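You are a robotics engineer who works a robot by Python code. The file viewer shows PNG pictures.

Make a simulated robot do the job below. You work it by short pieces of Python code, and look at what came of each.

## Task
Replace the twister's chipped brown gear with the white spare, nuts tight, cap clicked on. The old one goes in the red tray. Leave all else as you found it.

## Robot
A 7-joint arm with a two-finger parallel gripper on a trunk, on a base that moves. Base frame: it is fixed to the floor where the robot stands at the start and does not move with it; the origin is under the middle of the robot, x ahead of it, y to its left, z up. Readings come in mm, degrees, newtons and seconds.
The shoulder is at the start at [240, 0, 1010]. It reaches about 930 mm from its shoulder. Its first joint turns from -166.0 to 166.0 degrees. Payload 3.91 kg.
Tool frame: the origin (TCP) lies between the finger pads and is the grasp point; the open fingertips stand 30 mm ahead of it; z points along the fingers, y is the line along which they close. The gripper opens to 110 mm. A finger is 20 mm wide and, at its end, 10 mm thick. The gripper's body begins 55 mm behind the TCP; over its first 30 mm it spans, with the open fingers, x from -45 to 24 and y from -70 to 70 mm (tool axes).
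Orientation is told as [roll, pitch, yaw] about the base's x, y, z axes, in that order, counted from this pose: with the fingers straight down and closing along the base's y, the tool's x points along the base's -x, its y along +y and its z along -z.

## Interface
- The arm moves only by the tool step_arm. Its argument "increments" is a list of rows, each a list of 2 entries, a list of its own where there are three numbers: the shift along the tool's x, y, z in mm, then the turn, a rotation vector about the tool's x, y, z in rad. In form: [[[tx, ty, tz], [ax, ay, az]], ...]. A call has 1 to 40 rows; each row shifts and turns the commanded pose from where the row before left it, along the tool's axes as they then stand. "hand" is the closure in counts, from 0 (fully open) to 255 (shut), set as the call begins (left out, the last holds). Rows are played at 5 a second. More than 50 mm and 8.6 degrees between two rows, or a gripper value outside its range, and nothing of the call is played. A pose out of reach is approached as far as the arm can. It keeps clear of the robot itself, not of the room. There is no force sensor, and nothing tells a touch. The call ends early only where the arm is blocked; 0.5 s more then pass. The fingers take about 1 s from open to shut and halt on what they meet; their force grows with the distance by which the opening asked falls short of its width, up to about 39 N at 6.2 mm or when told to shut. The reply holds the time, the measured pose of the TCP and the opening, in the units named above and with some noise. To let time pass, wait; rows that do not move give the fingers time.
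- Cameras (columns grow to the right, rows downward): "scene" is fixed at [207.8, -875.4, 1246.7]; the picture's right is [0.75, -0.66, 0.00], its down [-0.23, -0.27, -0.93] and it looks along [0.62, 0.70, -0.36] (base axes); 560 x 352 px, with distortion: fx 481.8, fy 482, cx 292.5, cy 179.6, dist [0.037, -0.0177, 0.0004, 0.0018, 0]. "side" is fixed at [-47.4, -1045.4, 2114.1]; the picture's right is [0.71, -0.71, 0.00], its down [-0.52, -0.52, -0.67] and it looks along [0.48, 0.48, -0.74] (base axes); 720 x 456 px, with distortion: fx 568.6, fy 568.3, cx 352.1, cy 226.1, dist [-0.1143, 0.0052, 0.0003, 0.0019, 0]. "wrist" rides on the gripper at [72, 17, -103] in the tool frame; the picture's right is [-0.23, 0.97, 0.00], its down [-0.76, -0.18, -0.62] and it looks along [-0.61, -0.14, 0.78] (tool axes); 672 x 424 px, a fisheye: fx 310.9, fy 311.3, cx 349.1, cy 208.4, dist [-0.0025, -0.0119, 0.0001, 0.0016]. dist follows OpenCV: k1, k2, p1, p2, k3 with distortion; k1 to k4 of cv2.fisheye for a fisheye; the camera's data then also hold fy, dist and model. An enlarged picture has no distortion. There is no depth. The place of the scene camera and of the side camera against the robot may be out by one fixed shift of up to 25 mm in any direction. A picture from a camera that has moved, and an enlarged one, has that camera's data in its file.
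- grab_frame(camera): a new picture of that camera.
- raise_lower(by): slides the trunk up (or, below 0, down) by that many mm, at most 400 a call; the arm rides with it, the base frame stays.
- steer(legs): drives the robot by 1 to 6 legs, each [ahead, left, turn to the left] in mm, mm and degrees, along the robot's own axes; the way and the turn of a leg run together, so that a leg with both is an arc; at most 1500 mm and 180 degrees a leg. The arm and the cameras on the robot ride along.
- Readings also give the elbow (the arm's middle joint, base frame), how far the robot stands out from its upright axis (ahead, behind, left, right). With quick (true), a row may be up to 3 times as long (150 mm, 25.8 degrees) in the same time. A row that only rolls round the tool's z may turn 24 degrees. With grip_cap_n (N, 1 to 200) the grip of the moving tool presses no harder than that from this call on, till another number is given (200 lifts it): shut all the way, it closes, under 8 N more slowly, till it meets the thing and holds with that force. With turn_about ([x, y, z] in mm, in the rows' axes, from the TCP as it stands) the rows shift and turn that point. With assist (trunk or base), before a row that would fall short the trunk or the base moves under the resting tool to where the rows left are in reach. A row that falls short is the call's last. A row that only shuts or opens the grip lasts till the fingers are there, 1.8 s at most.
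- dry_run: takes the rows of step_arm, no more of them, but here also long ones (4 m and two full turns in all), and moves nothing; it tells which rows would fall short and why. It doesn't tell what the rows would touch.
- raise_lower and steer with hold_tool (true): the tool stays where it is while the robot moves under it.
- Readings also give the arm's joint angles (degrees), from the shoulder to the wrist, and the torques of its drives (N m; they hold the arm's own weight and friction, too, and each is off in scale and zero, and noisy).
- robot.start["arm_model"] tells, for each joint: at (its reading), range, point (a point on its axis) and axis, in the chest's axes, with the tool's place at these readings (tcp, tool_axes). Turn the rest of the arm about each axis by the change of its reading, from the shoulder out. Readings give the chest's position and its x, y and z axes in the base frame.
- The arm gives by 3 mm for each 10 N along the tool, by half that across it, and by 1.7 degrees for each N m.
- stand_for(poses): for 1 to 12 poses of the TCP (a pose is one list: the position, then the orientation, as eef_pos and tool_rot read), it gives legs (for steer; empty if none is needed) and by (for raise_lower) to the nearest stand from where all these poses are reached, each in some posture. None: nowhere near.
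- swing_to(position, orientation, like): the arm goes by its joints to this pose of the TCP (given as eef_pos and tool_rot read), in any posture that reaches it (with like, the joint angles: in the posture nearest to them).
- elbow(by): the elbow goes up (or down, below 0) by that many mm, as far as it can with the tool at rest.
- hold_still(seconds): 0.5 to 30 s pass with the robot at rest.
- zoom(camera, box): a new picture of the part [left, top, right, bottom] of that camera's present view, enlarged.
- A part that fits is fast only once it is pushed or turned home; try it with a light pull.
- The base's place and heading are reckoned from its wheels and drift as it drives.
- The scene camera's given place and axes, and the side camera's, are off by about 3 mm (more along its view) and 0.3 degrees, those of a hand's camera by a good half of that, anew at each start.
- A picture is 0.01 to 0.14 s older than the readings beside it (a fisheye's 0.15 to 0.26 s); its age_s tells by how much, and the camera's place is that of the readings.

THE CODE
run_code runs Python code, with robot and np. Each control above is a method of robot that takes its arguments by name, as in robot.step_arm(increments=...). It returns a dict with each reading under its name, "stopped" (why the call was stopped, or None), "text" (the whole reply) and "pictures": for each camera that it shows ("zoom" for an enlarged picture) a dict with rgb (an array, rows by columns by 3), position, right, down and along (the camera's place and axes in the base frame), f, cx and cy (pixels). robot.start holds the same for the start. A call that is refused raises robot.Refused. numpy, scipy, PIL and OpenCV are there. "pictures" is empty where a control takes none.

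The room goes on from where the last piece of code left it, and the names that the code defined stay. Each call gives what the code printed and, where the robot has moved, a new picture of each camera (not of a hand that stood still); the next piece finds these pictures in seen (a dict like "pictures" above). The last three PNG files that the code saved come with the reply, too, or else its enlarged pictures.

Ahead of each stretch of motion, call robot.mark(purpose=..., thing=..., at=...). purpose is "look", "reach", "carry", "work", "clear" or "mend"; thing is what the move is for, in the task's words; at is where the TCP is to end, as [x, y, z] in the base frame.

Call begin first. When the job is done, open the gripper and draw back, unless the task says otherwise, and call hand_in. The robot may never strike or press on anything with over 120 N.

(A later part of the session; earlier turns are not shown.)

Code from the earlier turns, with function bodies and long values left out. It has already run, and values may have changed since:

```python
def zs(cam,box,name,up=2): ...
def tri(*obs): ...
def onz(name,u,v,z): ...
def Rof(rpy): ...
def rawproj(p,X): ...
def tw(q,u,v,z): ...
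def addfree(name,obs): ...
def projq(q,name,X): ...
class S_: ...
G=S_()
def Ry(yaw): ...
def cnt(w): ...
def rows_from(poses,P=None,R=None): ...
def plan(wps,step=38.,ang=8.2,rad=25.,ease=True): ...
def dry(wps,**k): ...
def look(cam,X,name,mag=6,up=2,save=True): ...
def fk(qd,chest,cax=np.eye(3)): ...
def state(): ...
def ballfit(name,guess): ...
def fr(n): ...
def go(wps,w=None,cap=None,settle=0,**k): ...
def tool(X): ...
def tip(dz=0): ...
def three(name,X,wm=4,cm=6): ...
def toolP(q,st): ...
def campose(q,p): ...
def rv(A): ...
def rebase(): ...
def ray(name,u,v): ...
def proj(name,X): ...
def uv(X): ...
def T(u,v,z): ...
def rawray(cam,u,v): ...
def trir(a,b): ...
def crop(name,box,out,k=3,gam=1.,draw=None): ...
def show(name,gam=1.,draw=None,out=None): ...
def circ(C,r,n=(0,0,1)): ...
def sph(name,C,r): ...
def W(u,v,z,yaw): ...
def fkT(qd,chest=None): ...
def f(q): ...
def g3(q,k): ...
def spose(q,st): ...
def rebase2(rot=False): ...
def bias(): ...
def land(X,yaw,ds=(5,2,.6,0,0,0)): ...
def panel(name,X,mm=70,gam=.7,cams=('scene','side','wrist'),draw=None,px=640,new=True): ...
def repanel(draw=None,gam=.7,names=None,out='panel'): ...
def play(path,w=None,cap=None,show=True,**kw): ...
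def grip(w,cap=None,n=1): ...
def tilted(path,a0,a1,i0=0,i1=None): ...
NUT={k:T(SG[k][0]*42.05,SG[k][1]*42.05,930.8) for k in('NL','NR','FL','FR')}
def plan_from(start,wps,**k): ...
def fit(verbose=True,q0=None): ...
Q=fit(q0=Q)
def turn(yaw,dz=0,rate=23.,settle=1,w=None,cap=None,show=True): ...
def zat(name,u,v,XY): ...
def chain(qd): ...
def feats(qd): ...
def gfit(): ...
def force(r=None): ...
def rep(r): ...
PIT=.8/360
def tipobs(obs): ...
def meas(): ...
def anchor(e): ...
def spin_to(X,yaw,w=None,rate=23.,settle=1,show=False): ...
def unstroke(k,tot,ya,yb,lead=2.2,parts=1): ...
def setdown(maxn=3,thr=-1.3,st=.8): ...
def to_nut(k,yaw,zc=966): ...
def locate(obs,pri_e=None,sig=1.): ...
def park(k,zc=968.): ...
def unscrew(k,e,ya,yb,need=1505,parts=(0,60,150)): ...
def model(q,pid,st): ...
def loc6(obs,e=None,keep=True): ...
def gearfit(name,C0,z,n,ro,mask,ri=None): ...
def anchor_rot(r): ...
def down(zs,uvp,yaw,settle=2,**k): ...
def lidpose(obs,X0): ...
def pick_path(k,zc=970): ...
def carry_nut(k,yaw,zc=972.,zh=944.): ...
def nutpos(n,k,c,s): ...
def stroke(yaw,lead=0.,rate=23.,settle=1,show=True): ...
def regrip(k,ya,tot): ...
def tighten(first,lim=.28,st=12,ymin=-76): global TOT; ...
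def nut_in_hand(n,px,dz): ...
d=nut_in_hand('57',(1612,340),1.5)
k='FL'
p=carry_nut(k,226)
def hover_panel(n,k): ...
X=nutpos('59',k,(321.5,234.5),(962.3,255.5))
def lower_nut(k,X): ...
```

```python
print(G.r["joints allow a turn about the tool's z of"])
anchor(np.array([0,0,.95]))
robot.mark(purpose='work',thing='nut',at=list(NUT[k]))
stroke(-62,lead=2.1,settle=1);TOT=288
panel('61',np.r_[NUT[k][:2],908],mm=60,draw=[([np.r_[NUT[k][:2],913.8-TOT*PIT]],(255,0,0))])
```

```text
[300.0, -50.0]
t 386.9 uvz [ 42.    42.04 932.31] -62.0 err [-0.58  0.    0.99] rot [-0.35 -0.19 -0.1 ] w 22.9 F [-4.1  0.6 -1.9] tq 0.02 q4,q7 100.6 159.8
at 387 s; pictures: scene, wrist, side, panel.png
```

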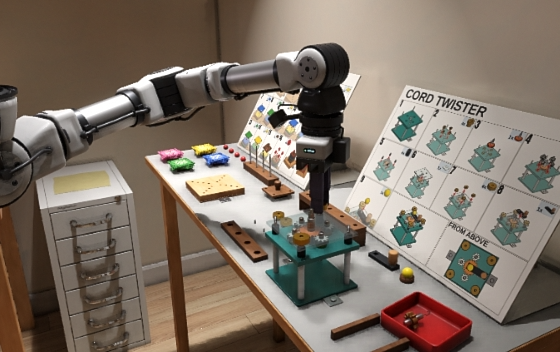

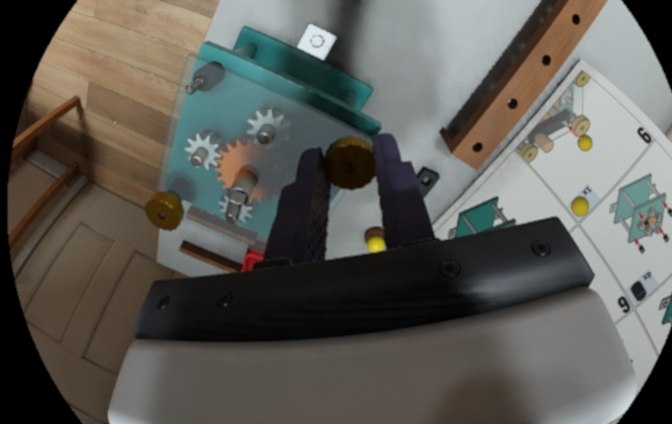

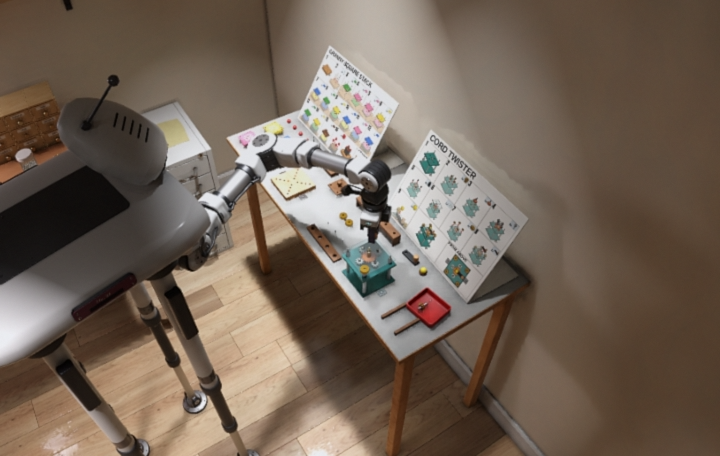

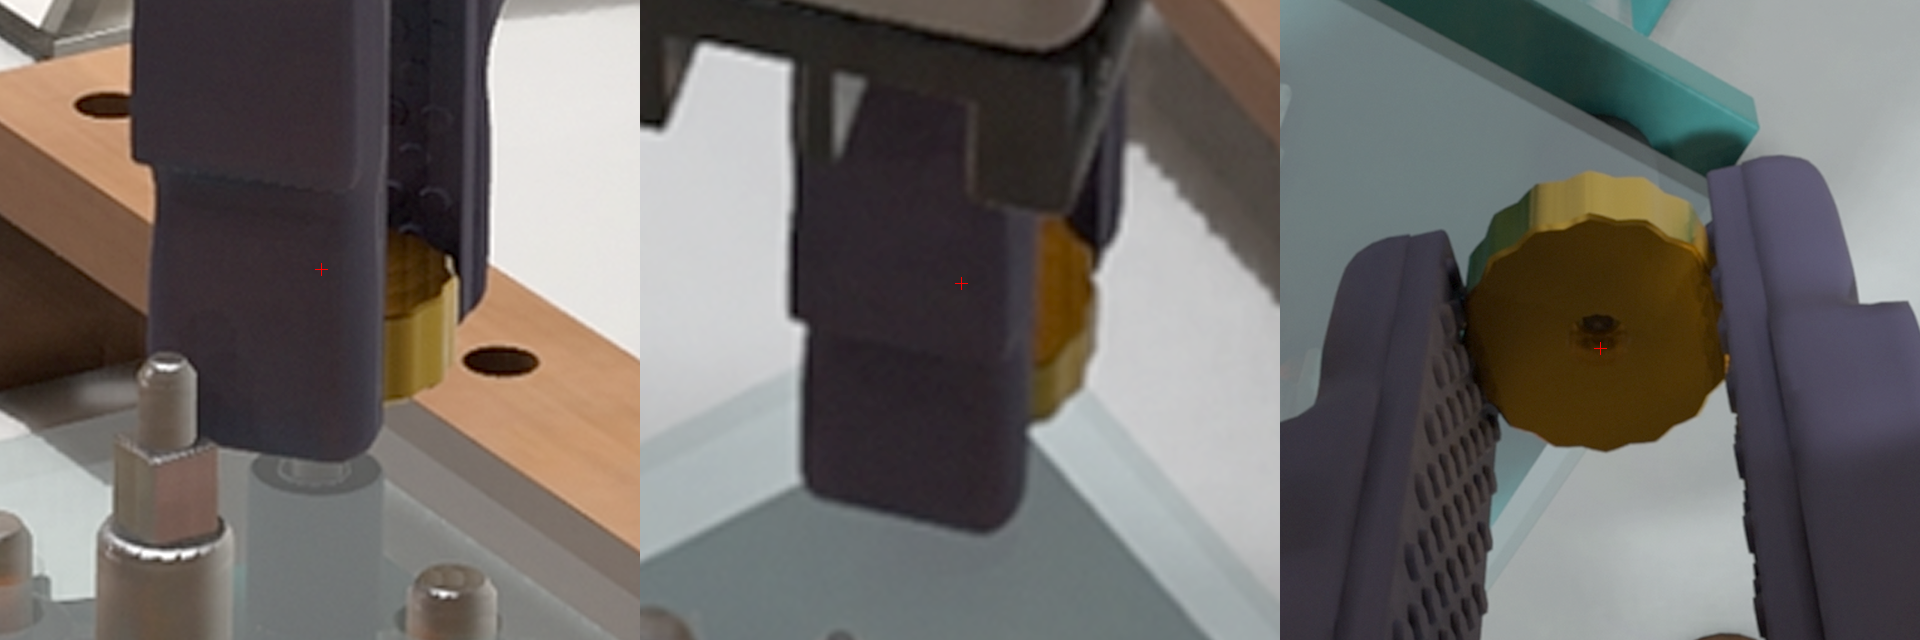

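```python
def regrip(k,ya,tot):
    play([G.last],w=31,show=False)
    spin_to(NUT[k]+[0,0,max(0,3.3-tot*PIT)],ya,settle=0);e2=meas();anchor(e2*[.1,.1,.5]);print('  free err',e2)
    play([G.last],w=0,show=False)
def run_down(k,ya,yb):
    global TOT
    for i in range(3):
        regrip(k,ya,TOT)
        stroke(yb,settle=0);TOT+=ya-yb
        if abs(G.tq)>.15: return
    regrip(k,ya,TOT)
    first=1445-TOT;stroke(G.yaw-first,settle=0);TOT+=first
    n=0
    while G.yaw-12>yb and n<2:
        play([np.r_[G.P-[0,0,12*PIT],G.yaw-12]]);TOT+=12;print('    total',TOT)
        if G.tq>.22 or n: n+=1
run_down(k,260,-62)
panel('62',np.r_[NUT[k][:2],908],mm=60,draw=[([np.r_[NUT[k][:2],910.5]],(255,0,0))])
```

```text
free err [-1.32  0.36  1.12]
t 396.1 uvz [ 41.87  42.04 933.31] -62.0 err [ 1.76 -0.24  0.79] rot [-0.22 -0.23 -0.6 ] w 23.7 F [-4.3  0.8  2.3] tq 0.01 q4,q7 100.4 160.6
  free err [-0.5  -0.38  2.45]
t 405.3 uvz [ 41.96  41.99 933.25] -62.0 err [ 0.87 -0.36  0.65] rot [-0.26 -0.36 -0.6 ] w 23.6 F [-3.3  0.6  0. ] tq -0.05 q4,q7 100.4 160.4
  free err [-0.56 -0.33  1.25]
t 414.7 uvz [ 41.96  41.99 931.94] -62.0 err [ 0.88 -0.07  0.96] rot [-0.22 -0.23 -0.5 ] w 23.6 F [-3.6 -0.1  2.5] tq -0.01 q4,q7 100.6 160.2
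  free err [-0.78 -0.38  2.12]
t 422.4 uvz [ 41.94  41.98 931.95] 69.0 err [-0.4   0.04  0.55] rot [-0.01 -0.32 -0.3 ] w 23.2 F [-1.6 -2.   0.3] tq 0.11 q4,q7 100.7 29.5
t 422.9 uvz [ 41.94  41.98 931.92] 57.0 err [-0.3  -0.06  0.58] rot [-0.08 -0.31 -0.2 ] w 23.2 F [-1.7 -2.3  0.3] tq 0.23 q4,q7 100.7 41.2
    total 1457
t 423.5 uvz [ 41.94  41.98 931.9 ] 45.0 err [-0.2  -0.06  0.6 ] rot [-0.28 -0.28  0.3 ] w 23.2 F [-1.6 -2.1 -0. ] tq 0.35 q4,q7 100.7 52.7
    total 1469
at 424 s; pictures: scene, wrist, side, panel.png
```

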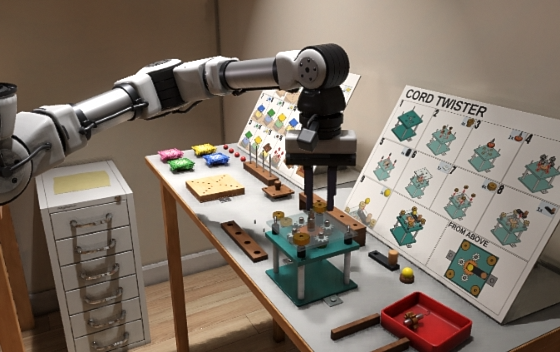

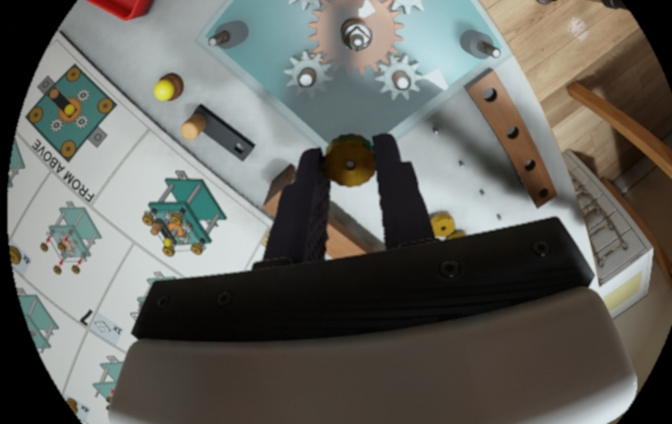

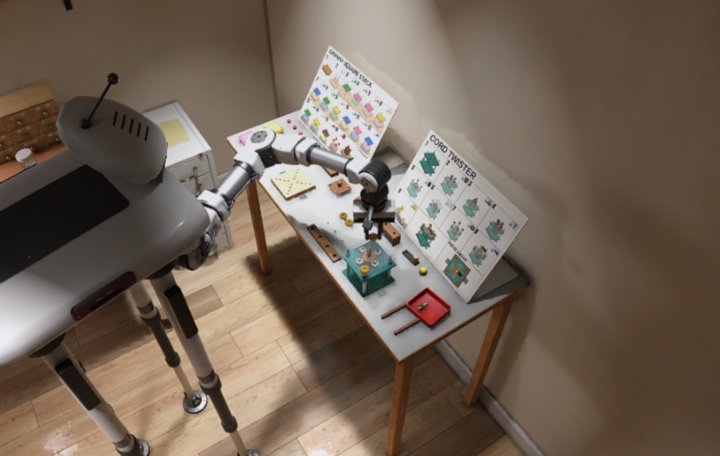

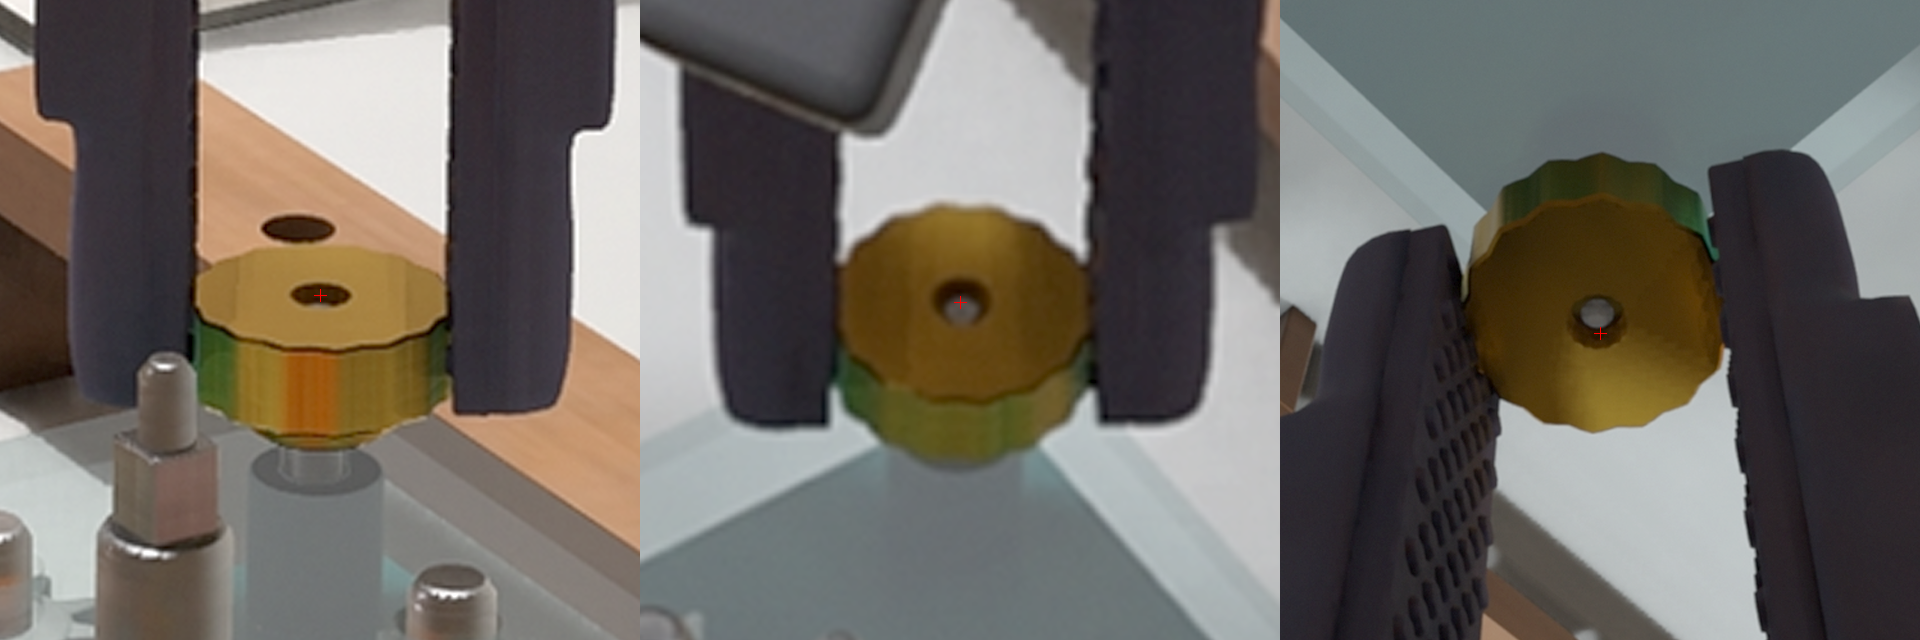

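```python
def next_nut(spot,n):
    robot.mark(purpose='clear',thing='nut',at=list(G.P+[0,0,40]))
    play([G.last],w=34,show=False);e=meas();print('free',e);anchor(e*[.3,.3,.8])
    p1,p2=pick_path(spot,zc=962)
    play(p1+p2)
    e=meas();print(e)
    panel(n,G.P-[0,0,25],mm=60)
    return e
e=next_nut('NL','63')
```

```text
free [-0.91 -0.63  0.9 ]
t 428.0 uvz [ 62.  201.  832.8] 77.6 err [ 0.48 -1.33  0.8 ] rot [-0.24 -0.15 -0.5 ] w 34.5 F [-0.1  0.2  0.6] tq 0.02 q4,q7 105.0 38.4
[ 0.47 -0.9   1.44]
at 428 s; pictures: scene, wrist, side, panel.png
```

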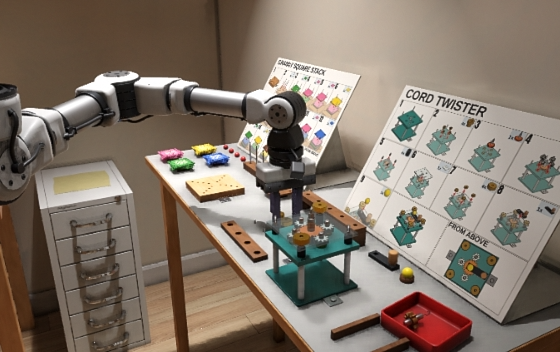

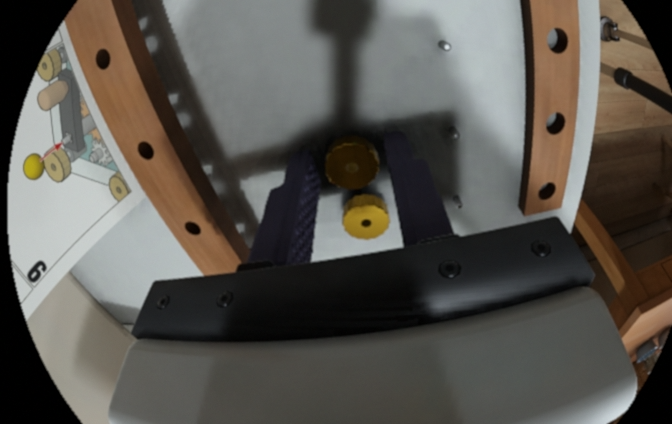

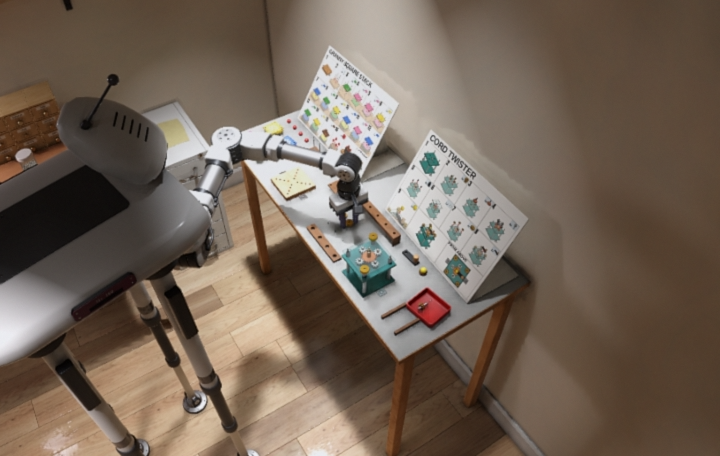

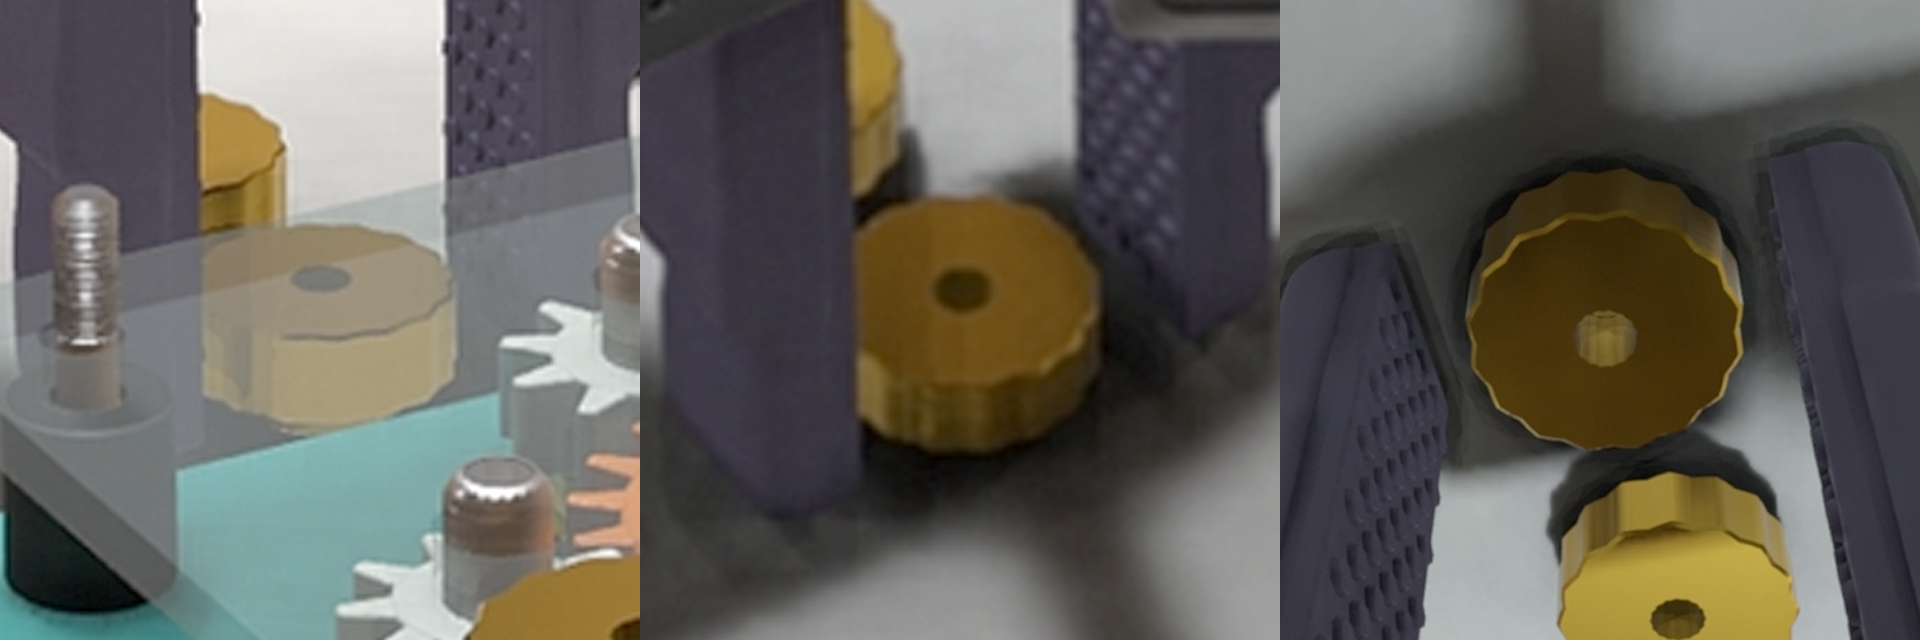

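```python
def take_nut(n,px,dz,k,n2):
    d=nut_in_hand(n,px,dz);print(d)
    X=np.r_[G.P[:2]+d,832.9];anchor(np.array([0,0,dz]))
    robot.mark(purpose='reach',thing='nut',at=list(X))
    r=play([np.r_[X,G.yaw]]*4,w=0,cap=200)
    assert 22<r['grip_width']<25
    play(carry_nut(k,226));print(meas())
    hover_panel(n2,k)
k='NL';take_nut('63',(1605,338),1.3,k,'64')
```

```text
[-0.43  0.24]
t 428.9 uvz [ 61.53 201.14 832.9 ] 77.6 err [ 0.11 -0.77  0.  ] rot [-0.34 -0.13 -0.2 ] w 23.7 F [-0.2 -0.2  0.1] tq 0.02 q4,q7 105.2 37.9
t 434.6 uvz [-42.1   41.97 944.  ] 226.0 err [-0.93  0.16 -0.9 ] rot [-0.07 -0.21 -0.3 ] w 23.7 F [-0.2 -0.   1.1] tq 0.03 q4,q7 115.9 -136.5
[-0.51  0.37 -0.71]
at 435 s; pictures: scene, wrist, side, panel.png
```

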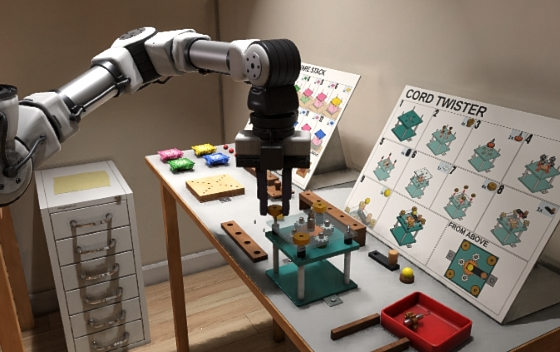

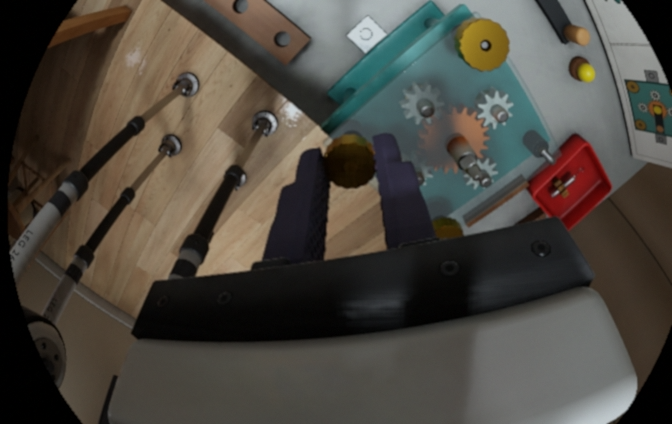

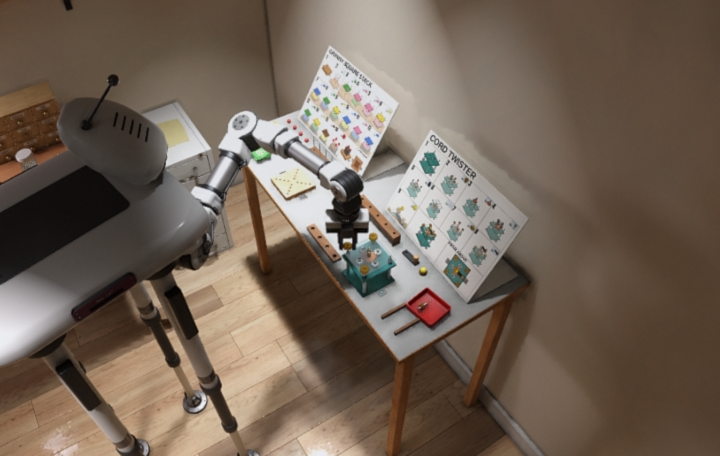

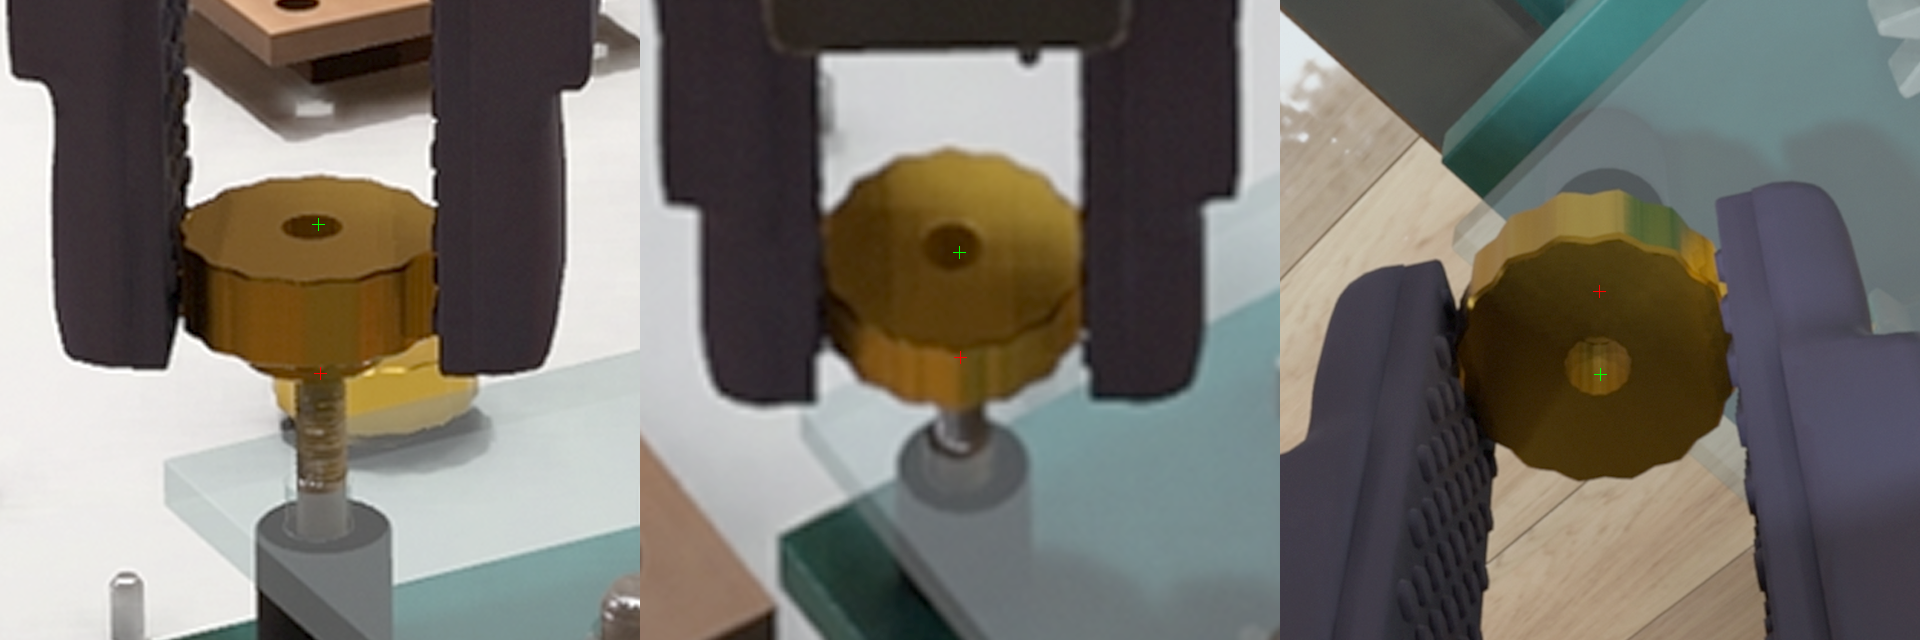

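```python
X=nutpos('64',k,(311.5,226),(952,247))
print('in hand', onz('w64',1597-1280,367,G.P[2]-20.3)-toolP(Q,G.n))
print(model(Q,'stud:NL',G.n)-NUT[k])
if np.linalg.norm(X[:2]-NUT[k][:2])<2:
    anchor(X+[0,0,20.3]-G.P)
    robot.mark(purpose='carry',thing='nut',at=list(NUT[k]+[0,0,3.3]))
    z0=G.P[2]
    play([np.r_[NUT[k][:2],z,G.yaw] for z in (z0-.2,z0-.6,941.3,940,938.3,936.5,935,934.1,934.1)])
    panel('65',np.r_[NUT[k][:2],908],mm=60,draw=[([np.r_[NUT[k][:2],913.8]],(255,0,0))])
```

```text
hole [ 656.67 -313.72  922.98] [0.1, 0.1] off stud [0.43 1.44] tool z 21.02143842750513
 z if on axis (np.float64(923.58), 0.64) (np.float64(924.56), 0.62)
in hand [  0.51   0.74 -20.3 ]
[  0.04   0.1  -22.33]
t 436.5 uvz [-42.1   41.97 934.1 ] 226.0 err [ 0.07 -0.64 -0.8 ] rot [ 0.   -0.28 -0.3 ] w 23.7 F [-1.9  0.7 -0.3] tq 0.06 q4,q7 116.4 -136.9
at 437 s; pictures: scene, wrist, side, panel.png
```

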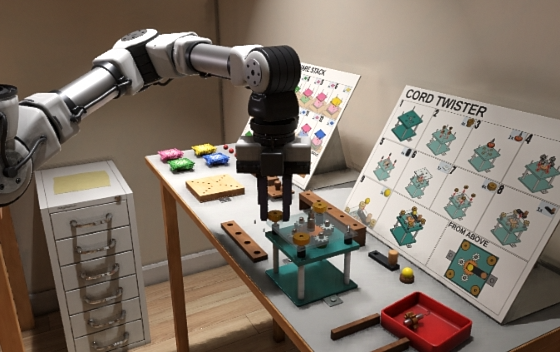

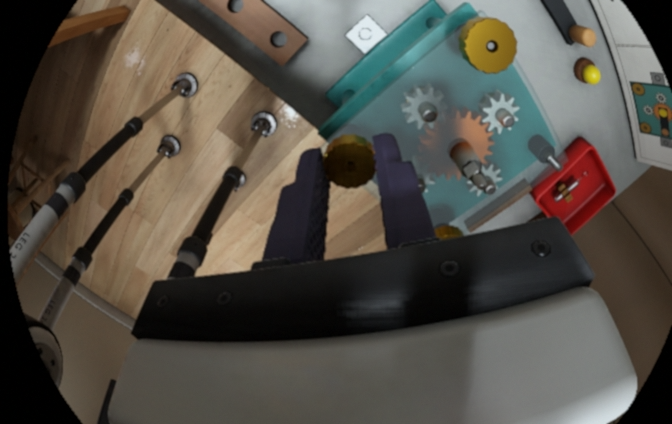

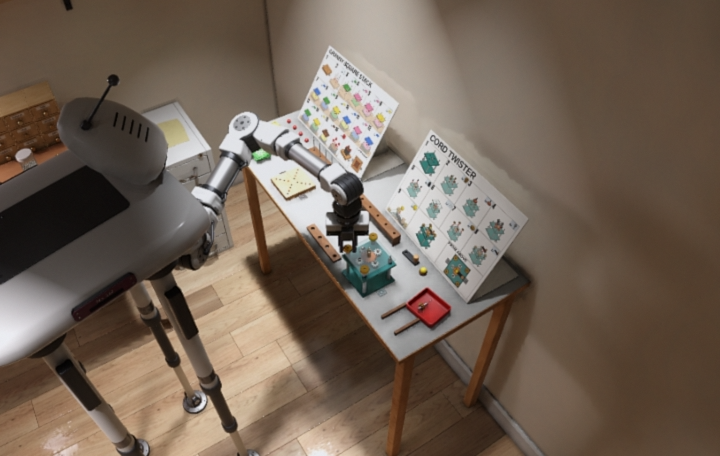

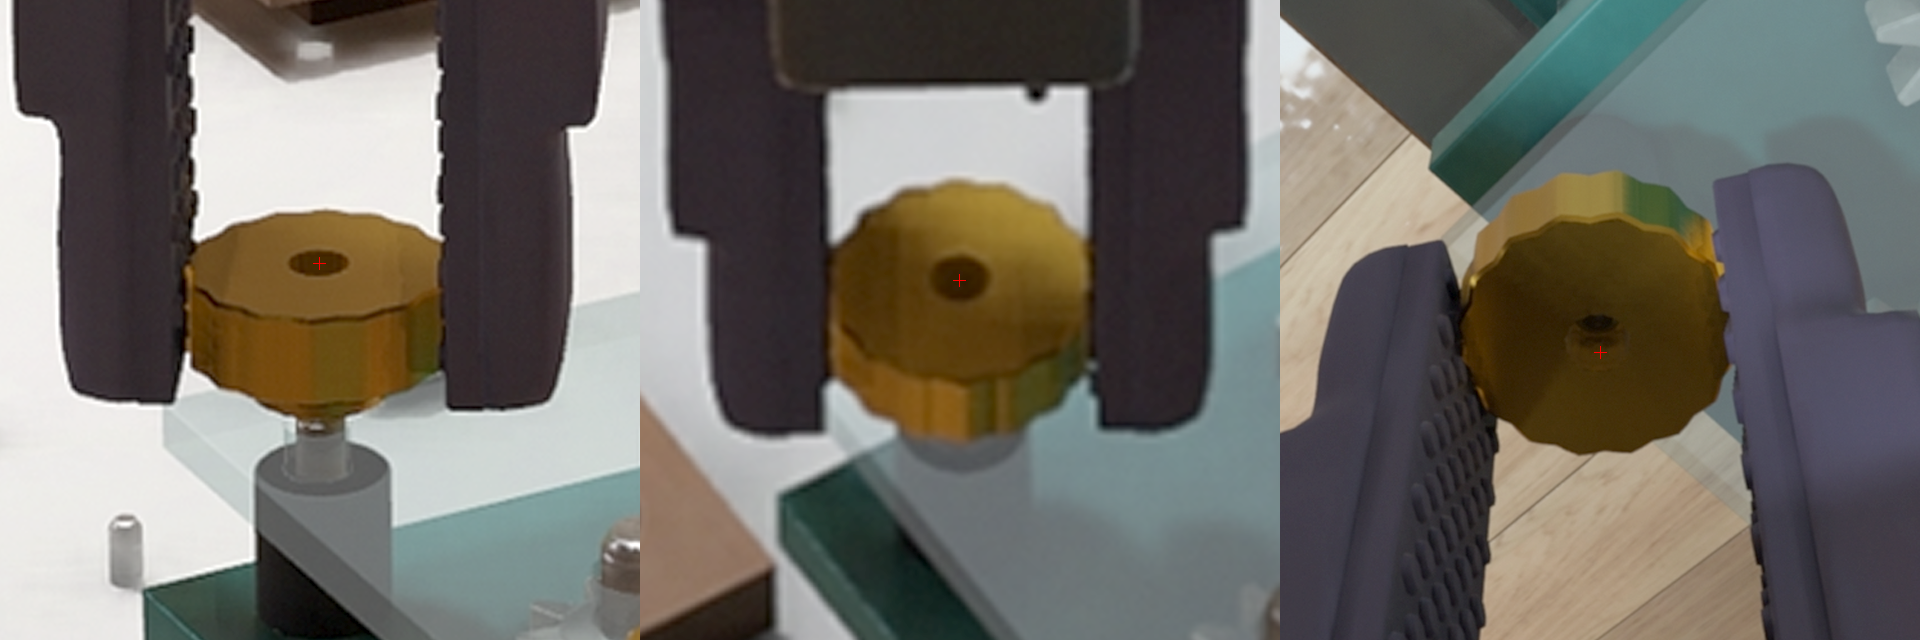

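```python
def first_stroke(k,yaw,lead=1.2,rate=23.):
    d=yaw-G.yaw;L=abs(d)/rate
    wts=np.r_[.3,.65,np.ones(max(0,int(np.ceil(L-1.9)))),.65,.3];t=np.cumsum(wts)/wts.sum()
    path=[np.r_[NUT[k][:2],G.P[2]+d*PIT*x-lead*min(1,(i+1)/2),G.yaw+d*x] for i,x in enumerate(t)]
    play(path+[path[-1]]);return -d
anchor(np.array([-.35,-.5,0]))
robot.mark(purpose='work',thing='nut',at=list(NUT[k]))
TOT=first_stroke(k,-73)
panel('66',np.r_[NUT[k][:2],908],mm=60,draw=[([np.r_[NUT[k][:2],913.8-TOT*PIT]],(255,0,0))])
```

```text
t 440.1 uvz [-42.1   41.97 932.24] -73.0 err [ 0.47 -1.14 -0.54] rot [-0.35 -0.21 -0.6 ] w 23.7 F [-2.   1.9 -2.9] tq 0.08 q4,q7 116.5 159.7
at 440 s; pictures: scene, wrist, side, panel.png
```

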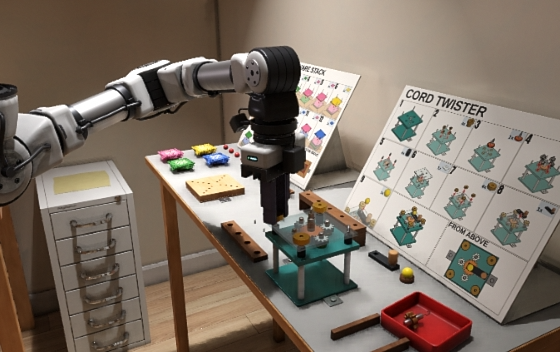

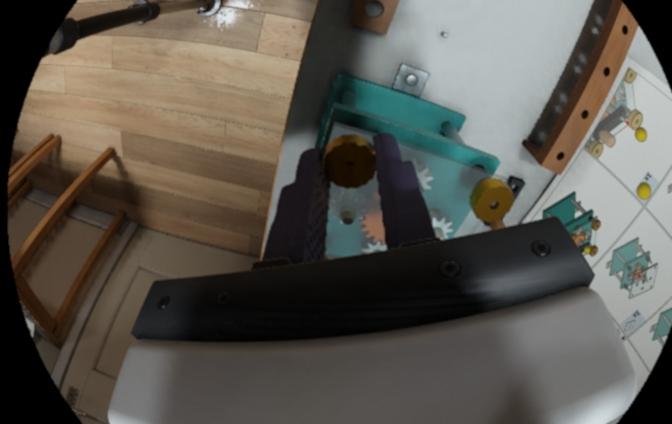

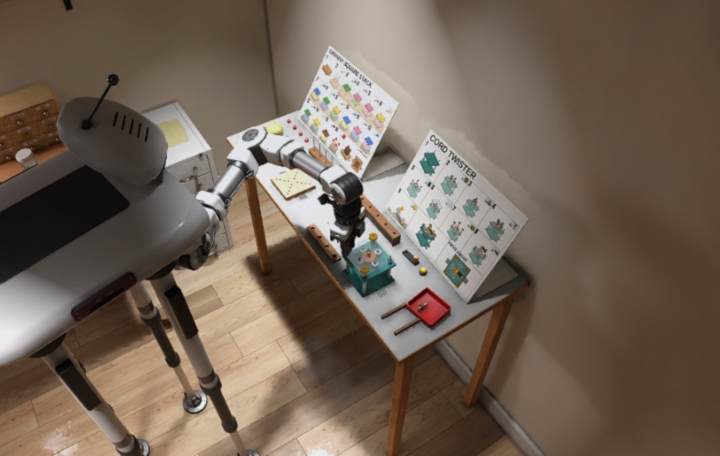

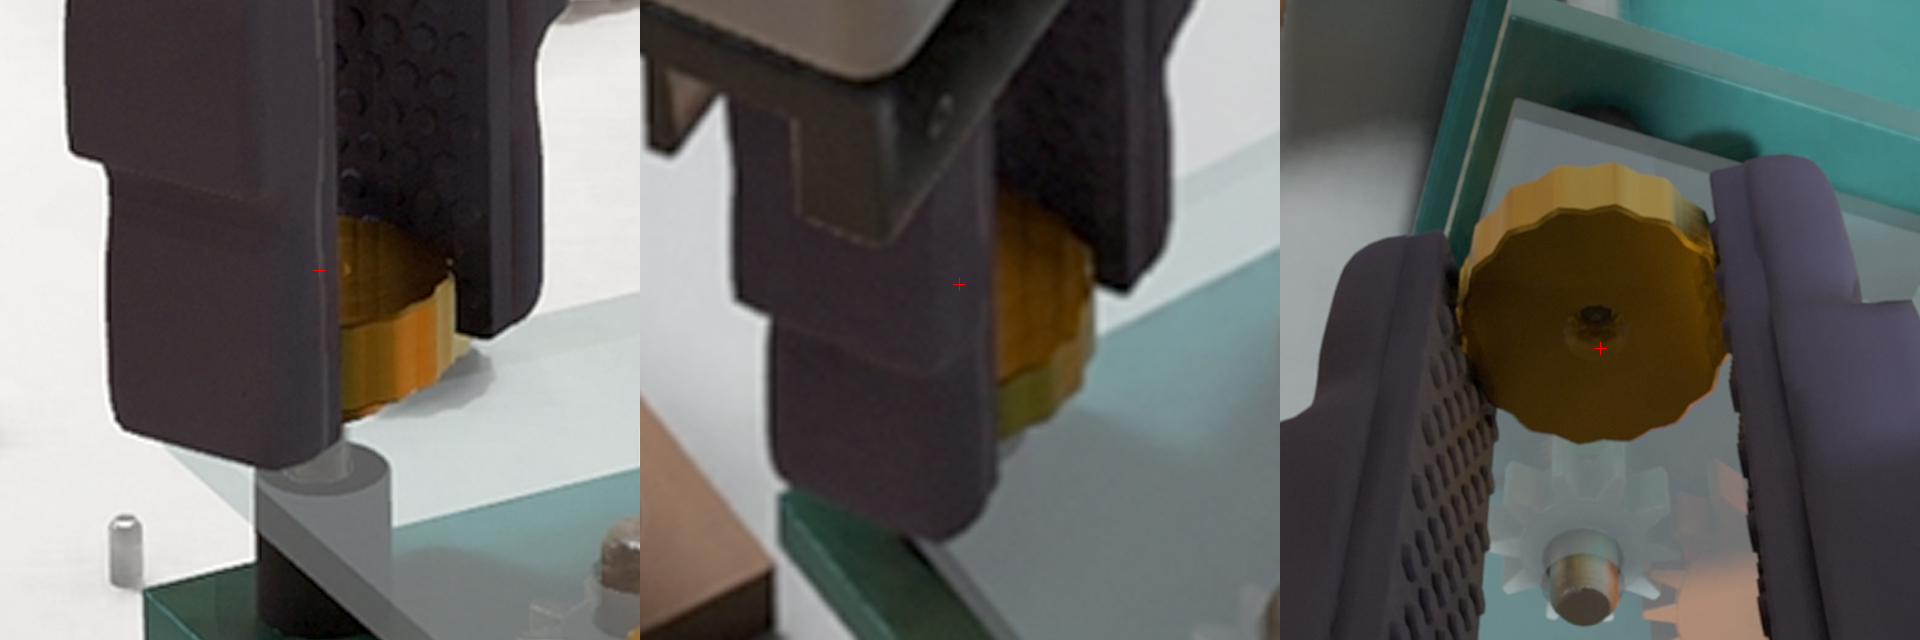

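```python
run_down(k,248,-73)
panel('67',np.r_[NUT[k][:2],908],mm=60,draw=[([np.r_[NUT[k][:2],910.5]],(255,0,0))])
```

```text
free err [ 0.01 -1.6   1.28]
t 449.6 uvz [-42.06  41.82 933.36] -73.0 err [ 1.16 -0.68  0.64] rot [-0.32 -0.31 -0.2 ] w 23.1 F [-1.8  2.4  0.6] tq 0.04 q4,q7 116.4 159.2
  free err [-1.01 -0.05  0.63]
t 458.6 uvz [-42.19  41.95 932.32] -73.0 err [-0.33 -0.64  0.88] rot [-0.13 -0.25 -0.4 ] w 23.4 F [-2.6  2.1  0. ] tq 0.00 q4,q7 116.5 159.1
  free err [-0.37 -0.52  0.54]
t 467.7 uvz [-42.12  41.92 931.57] -73.0 err [0.6  0.01 1.83] rot [-0.29 -0.09 -0.3 ] w 23.9 F [-2.5  1.3  3. ] tq 0.05 q4,q7 116.6 159.3
  free err [0.09 0.72 2.32]
t 475.7 uvz [-42.1   42.05 932.05] 65.0 err [-0.44 -0.22  1.65] rot [-0.13 -0.27 -0.2 ] w 23.2 F [-0.  -0.1  0. ] tq 0.07 q4,q7 116.6 21.7
t 476.8 uvz [-42.1   42.05 932.02] 53.0 err [-0.34 -0.22  1.78] rot [-0.12 -0.16 -0.2 ] w 23.2 F [-0.5  0.3  7.5] tq 0.12 q4,q7 116.6 33.3
    total 1457.0
t 477.5 uvz [-42.1   42.05 931.99] 41.0 err [-0.24 -0.12  1.81] rot [-0.14  0.01  0.  ] w 23.0 F [ 0.8 -0.2  6.7] tq 0.28 q4,q7 116.3 45.5
    total 1469.0
t 478.0 uvz [-42.1   42.05 931.97] 29.0 err [-0.14 -0.12  1.93] rot [0.09 0.05 0.4 ] w 23.3 F [ 0.6 -0.7  6. ] tq 0.40 q4,q7 116.3 56.9
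    total 1481.0
at 478 s; pictures: scene, wrist, side, panel.png
```

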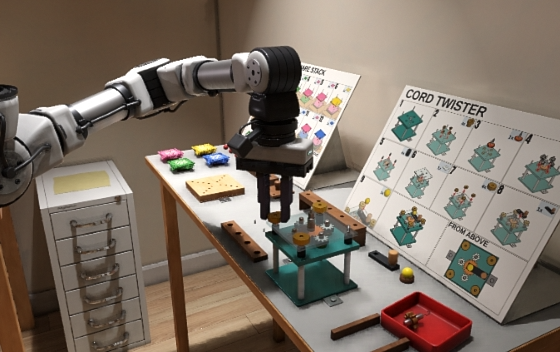

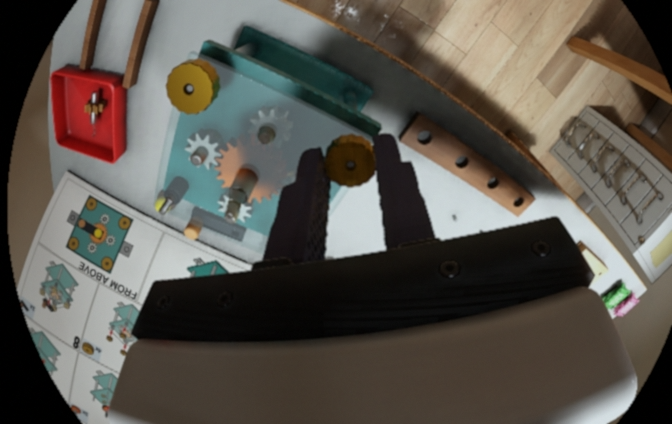

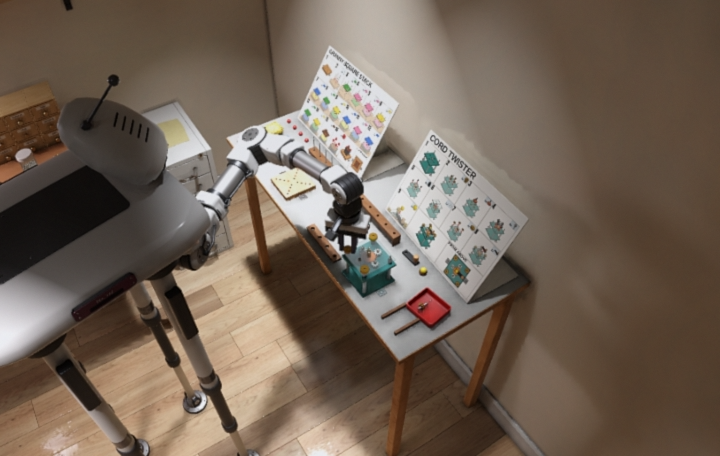

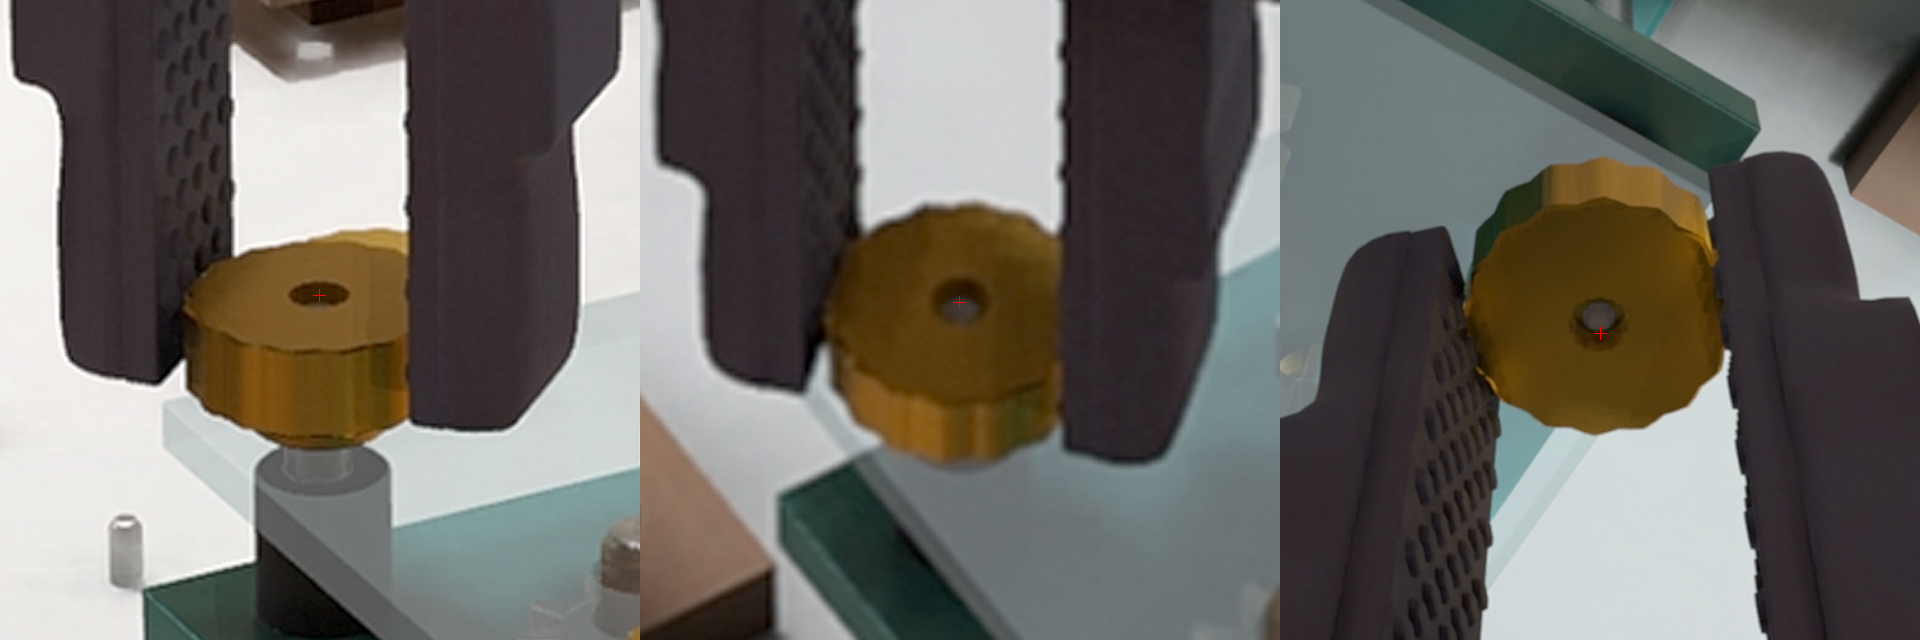

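```python
e=next_nut('FL','68')
```

```text
free [-0.57 -1.94  2.21]
t 483.7 uvz [ 62.  234.  832.8] 77.6 err [ 1.98 -0.26  0.6 ] rot [-0.16 -0.27 -0.3 ] w 34.2 F [-0.1  0.1  0.4] tq 0.01 q4,q7 104.7 42.1
[ 2.02 -0.54  0.23]
at 484 s; pictures: scene, wrist, side, panel.png
```

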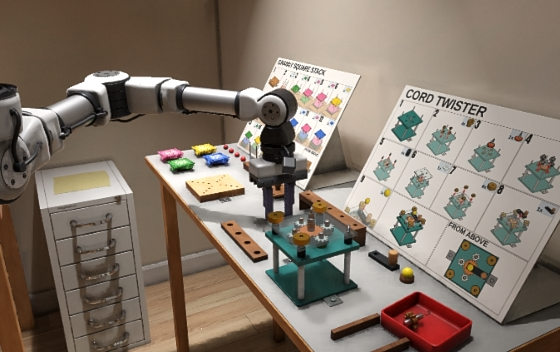

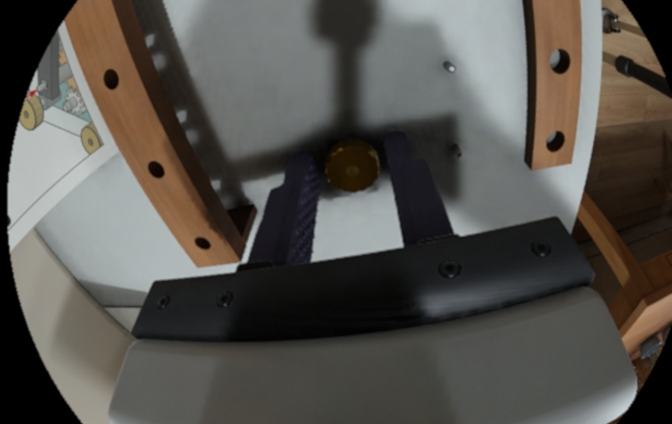

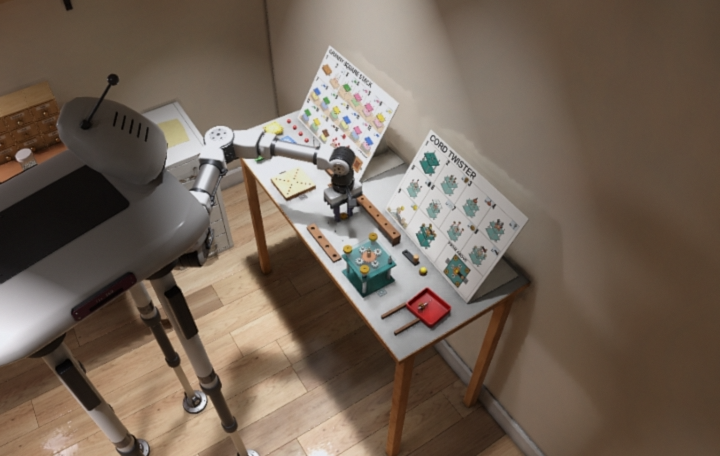

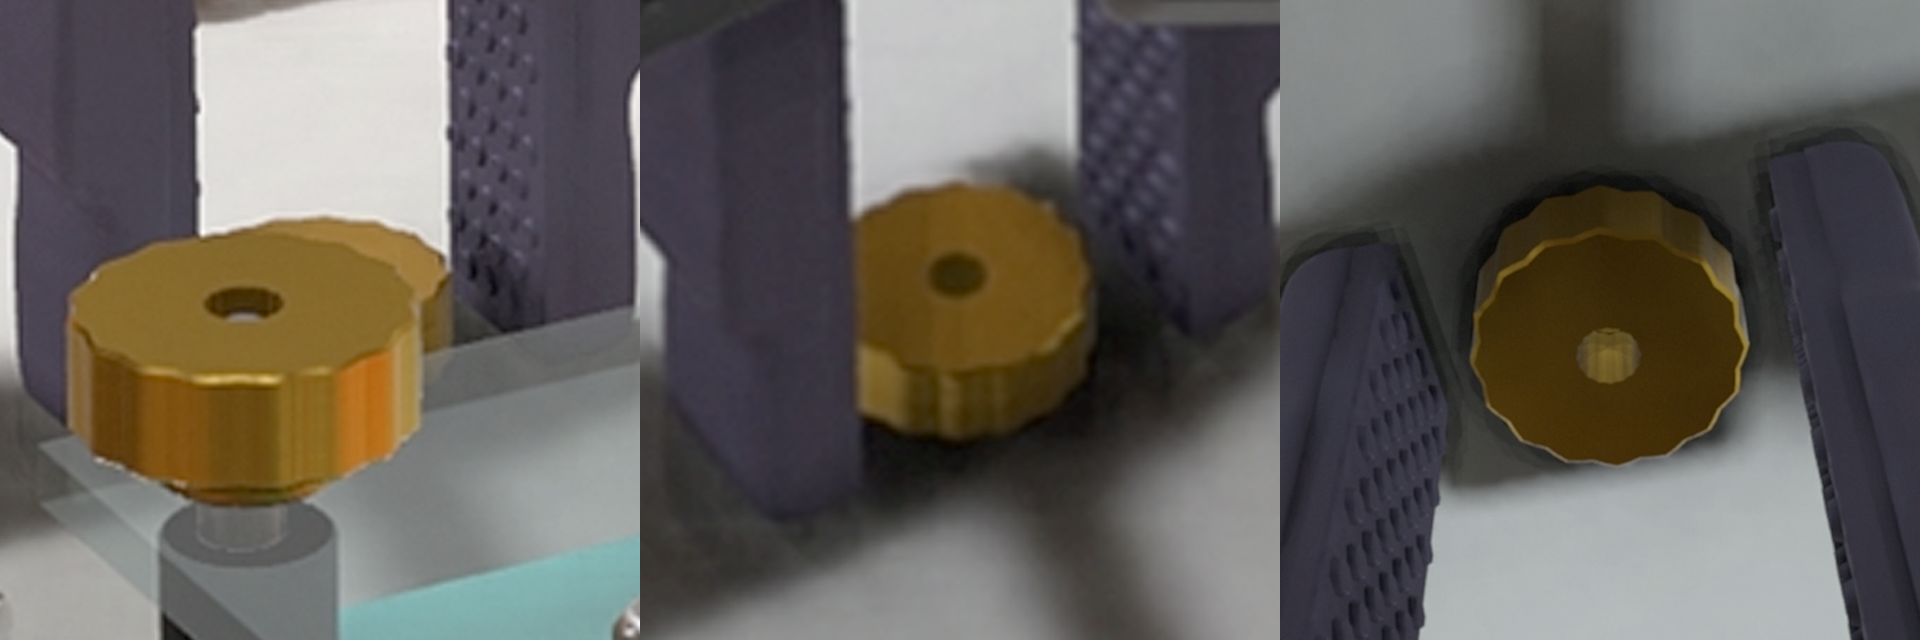

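```python
k='FR';take_nut('68',(1609,355),.5,k,'69')
```

```text
[-0.19  1.6 ]
t 484.6 uvz [ 61.47 235.52 832.9 ] 77.6 err [ 1.67 -1.26  0.  ] rot [-0.16 -0.27 -0.3 ] w 24.0 F [0.1 0.1 0.6] tq 0.01 q4,q7 104.8 42.2
t 490.3 uvz [ 42.07 -42.06 944.  ] 226.0 err [-1.53  0.24 -0.2 ] rot [ 0.07 -0.21 -0.7 ] w 24.0 F [-0.1  0.1  1.2] tq 0.04 q4,q7 92.8 -130.0
[-1.18  0.35 -0.37]
at 490 s; pictures: scene, wrist, side, panel.png
```

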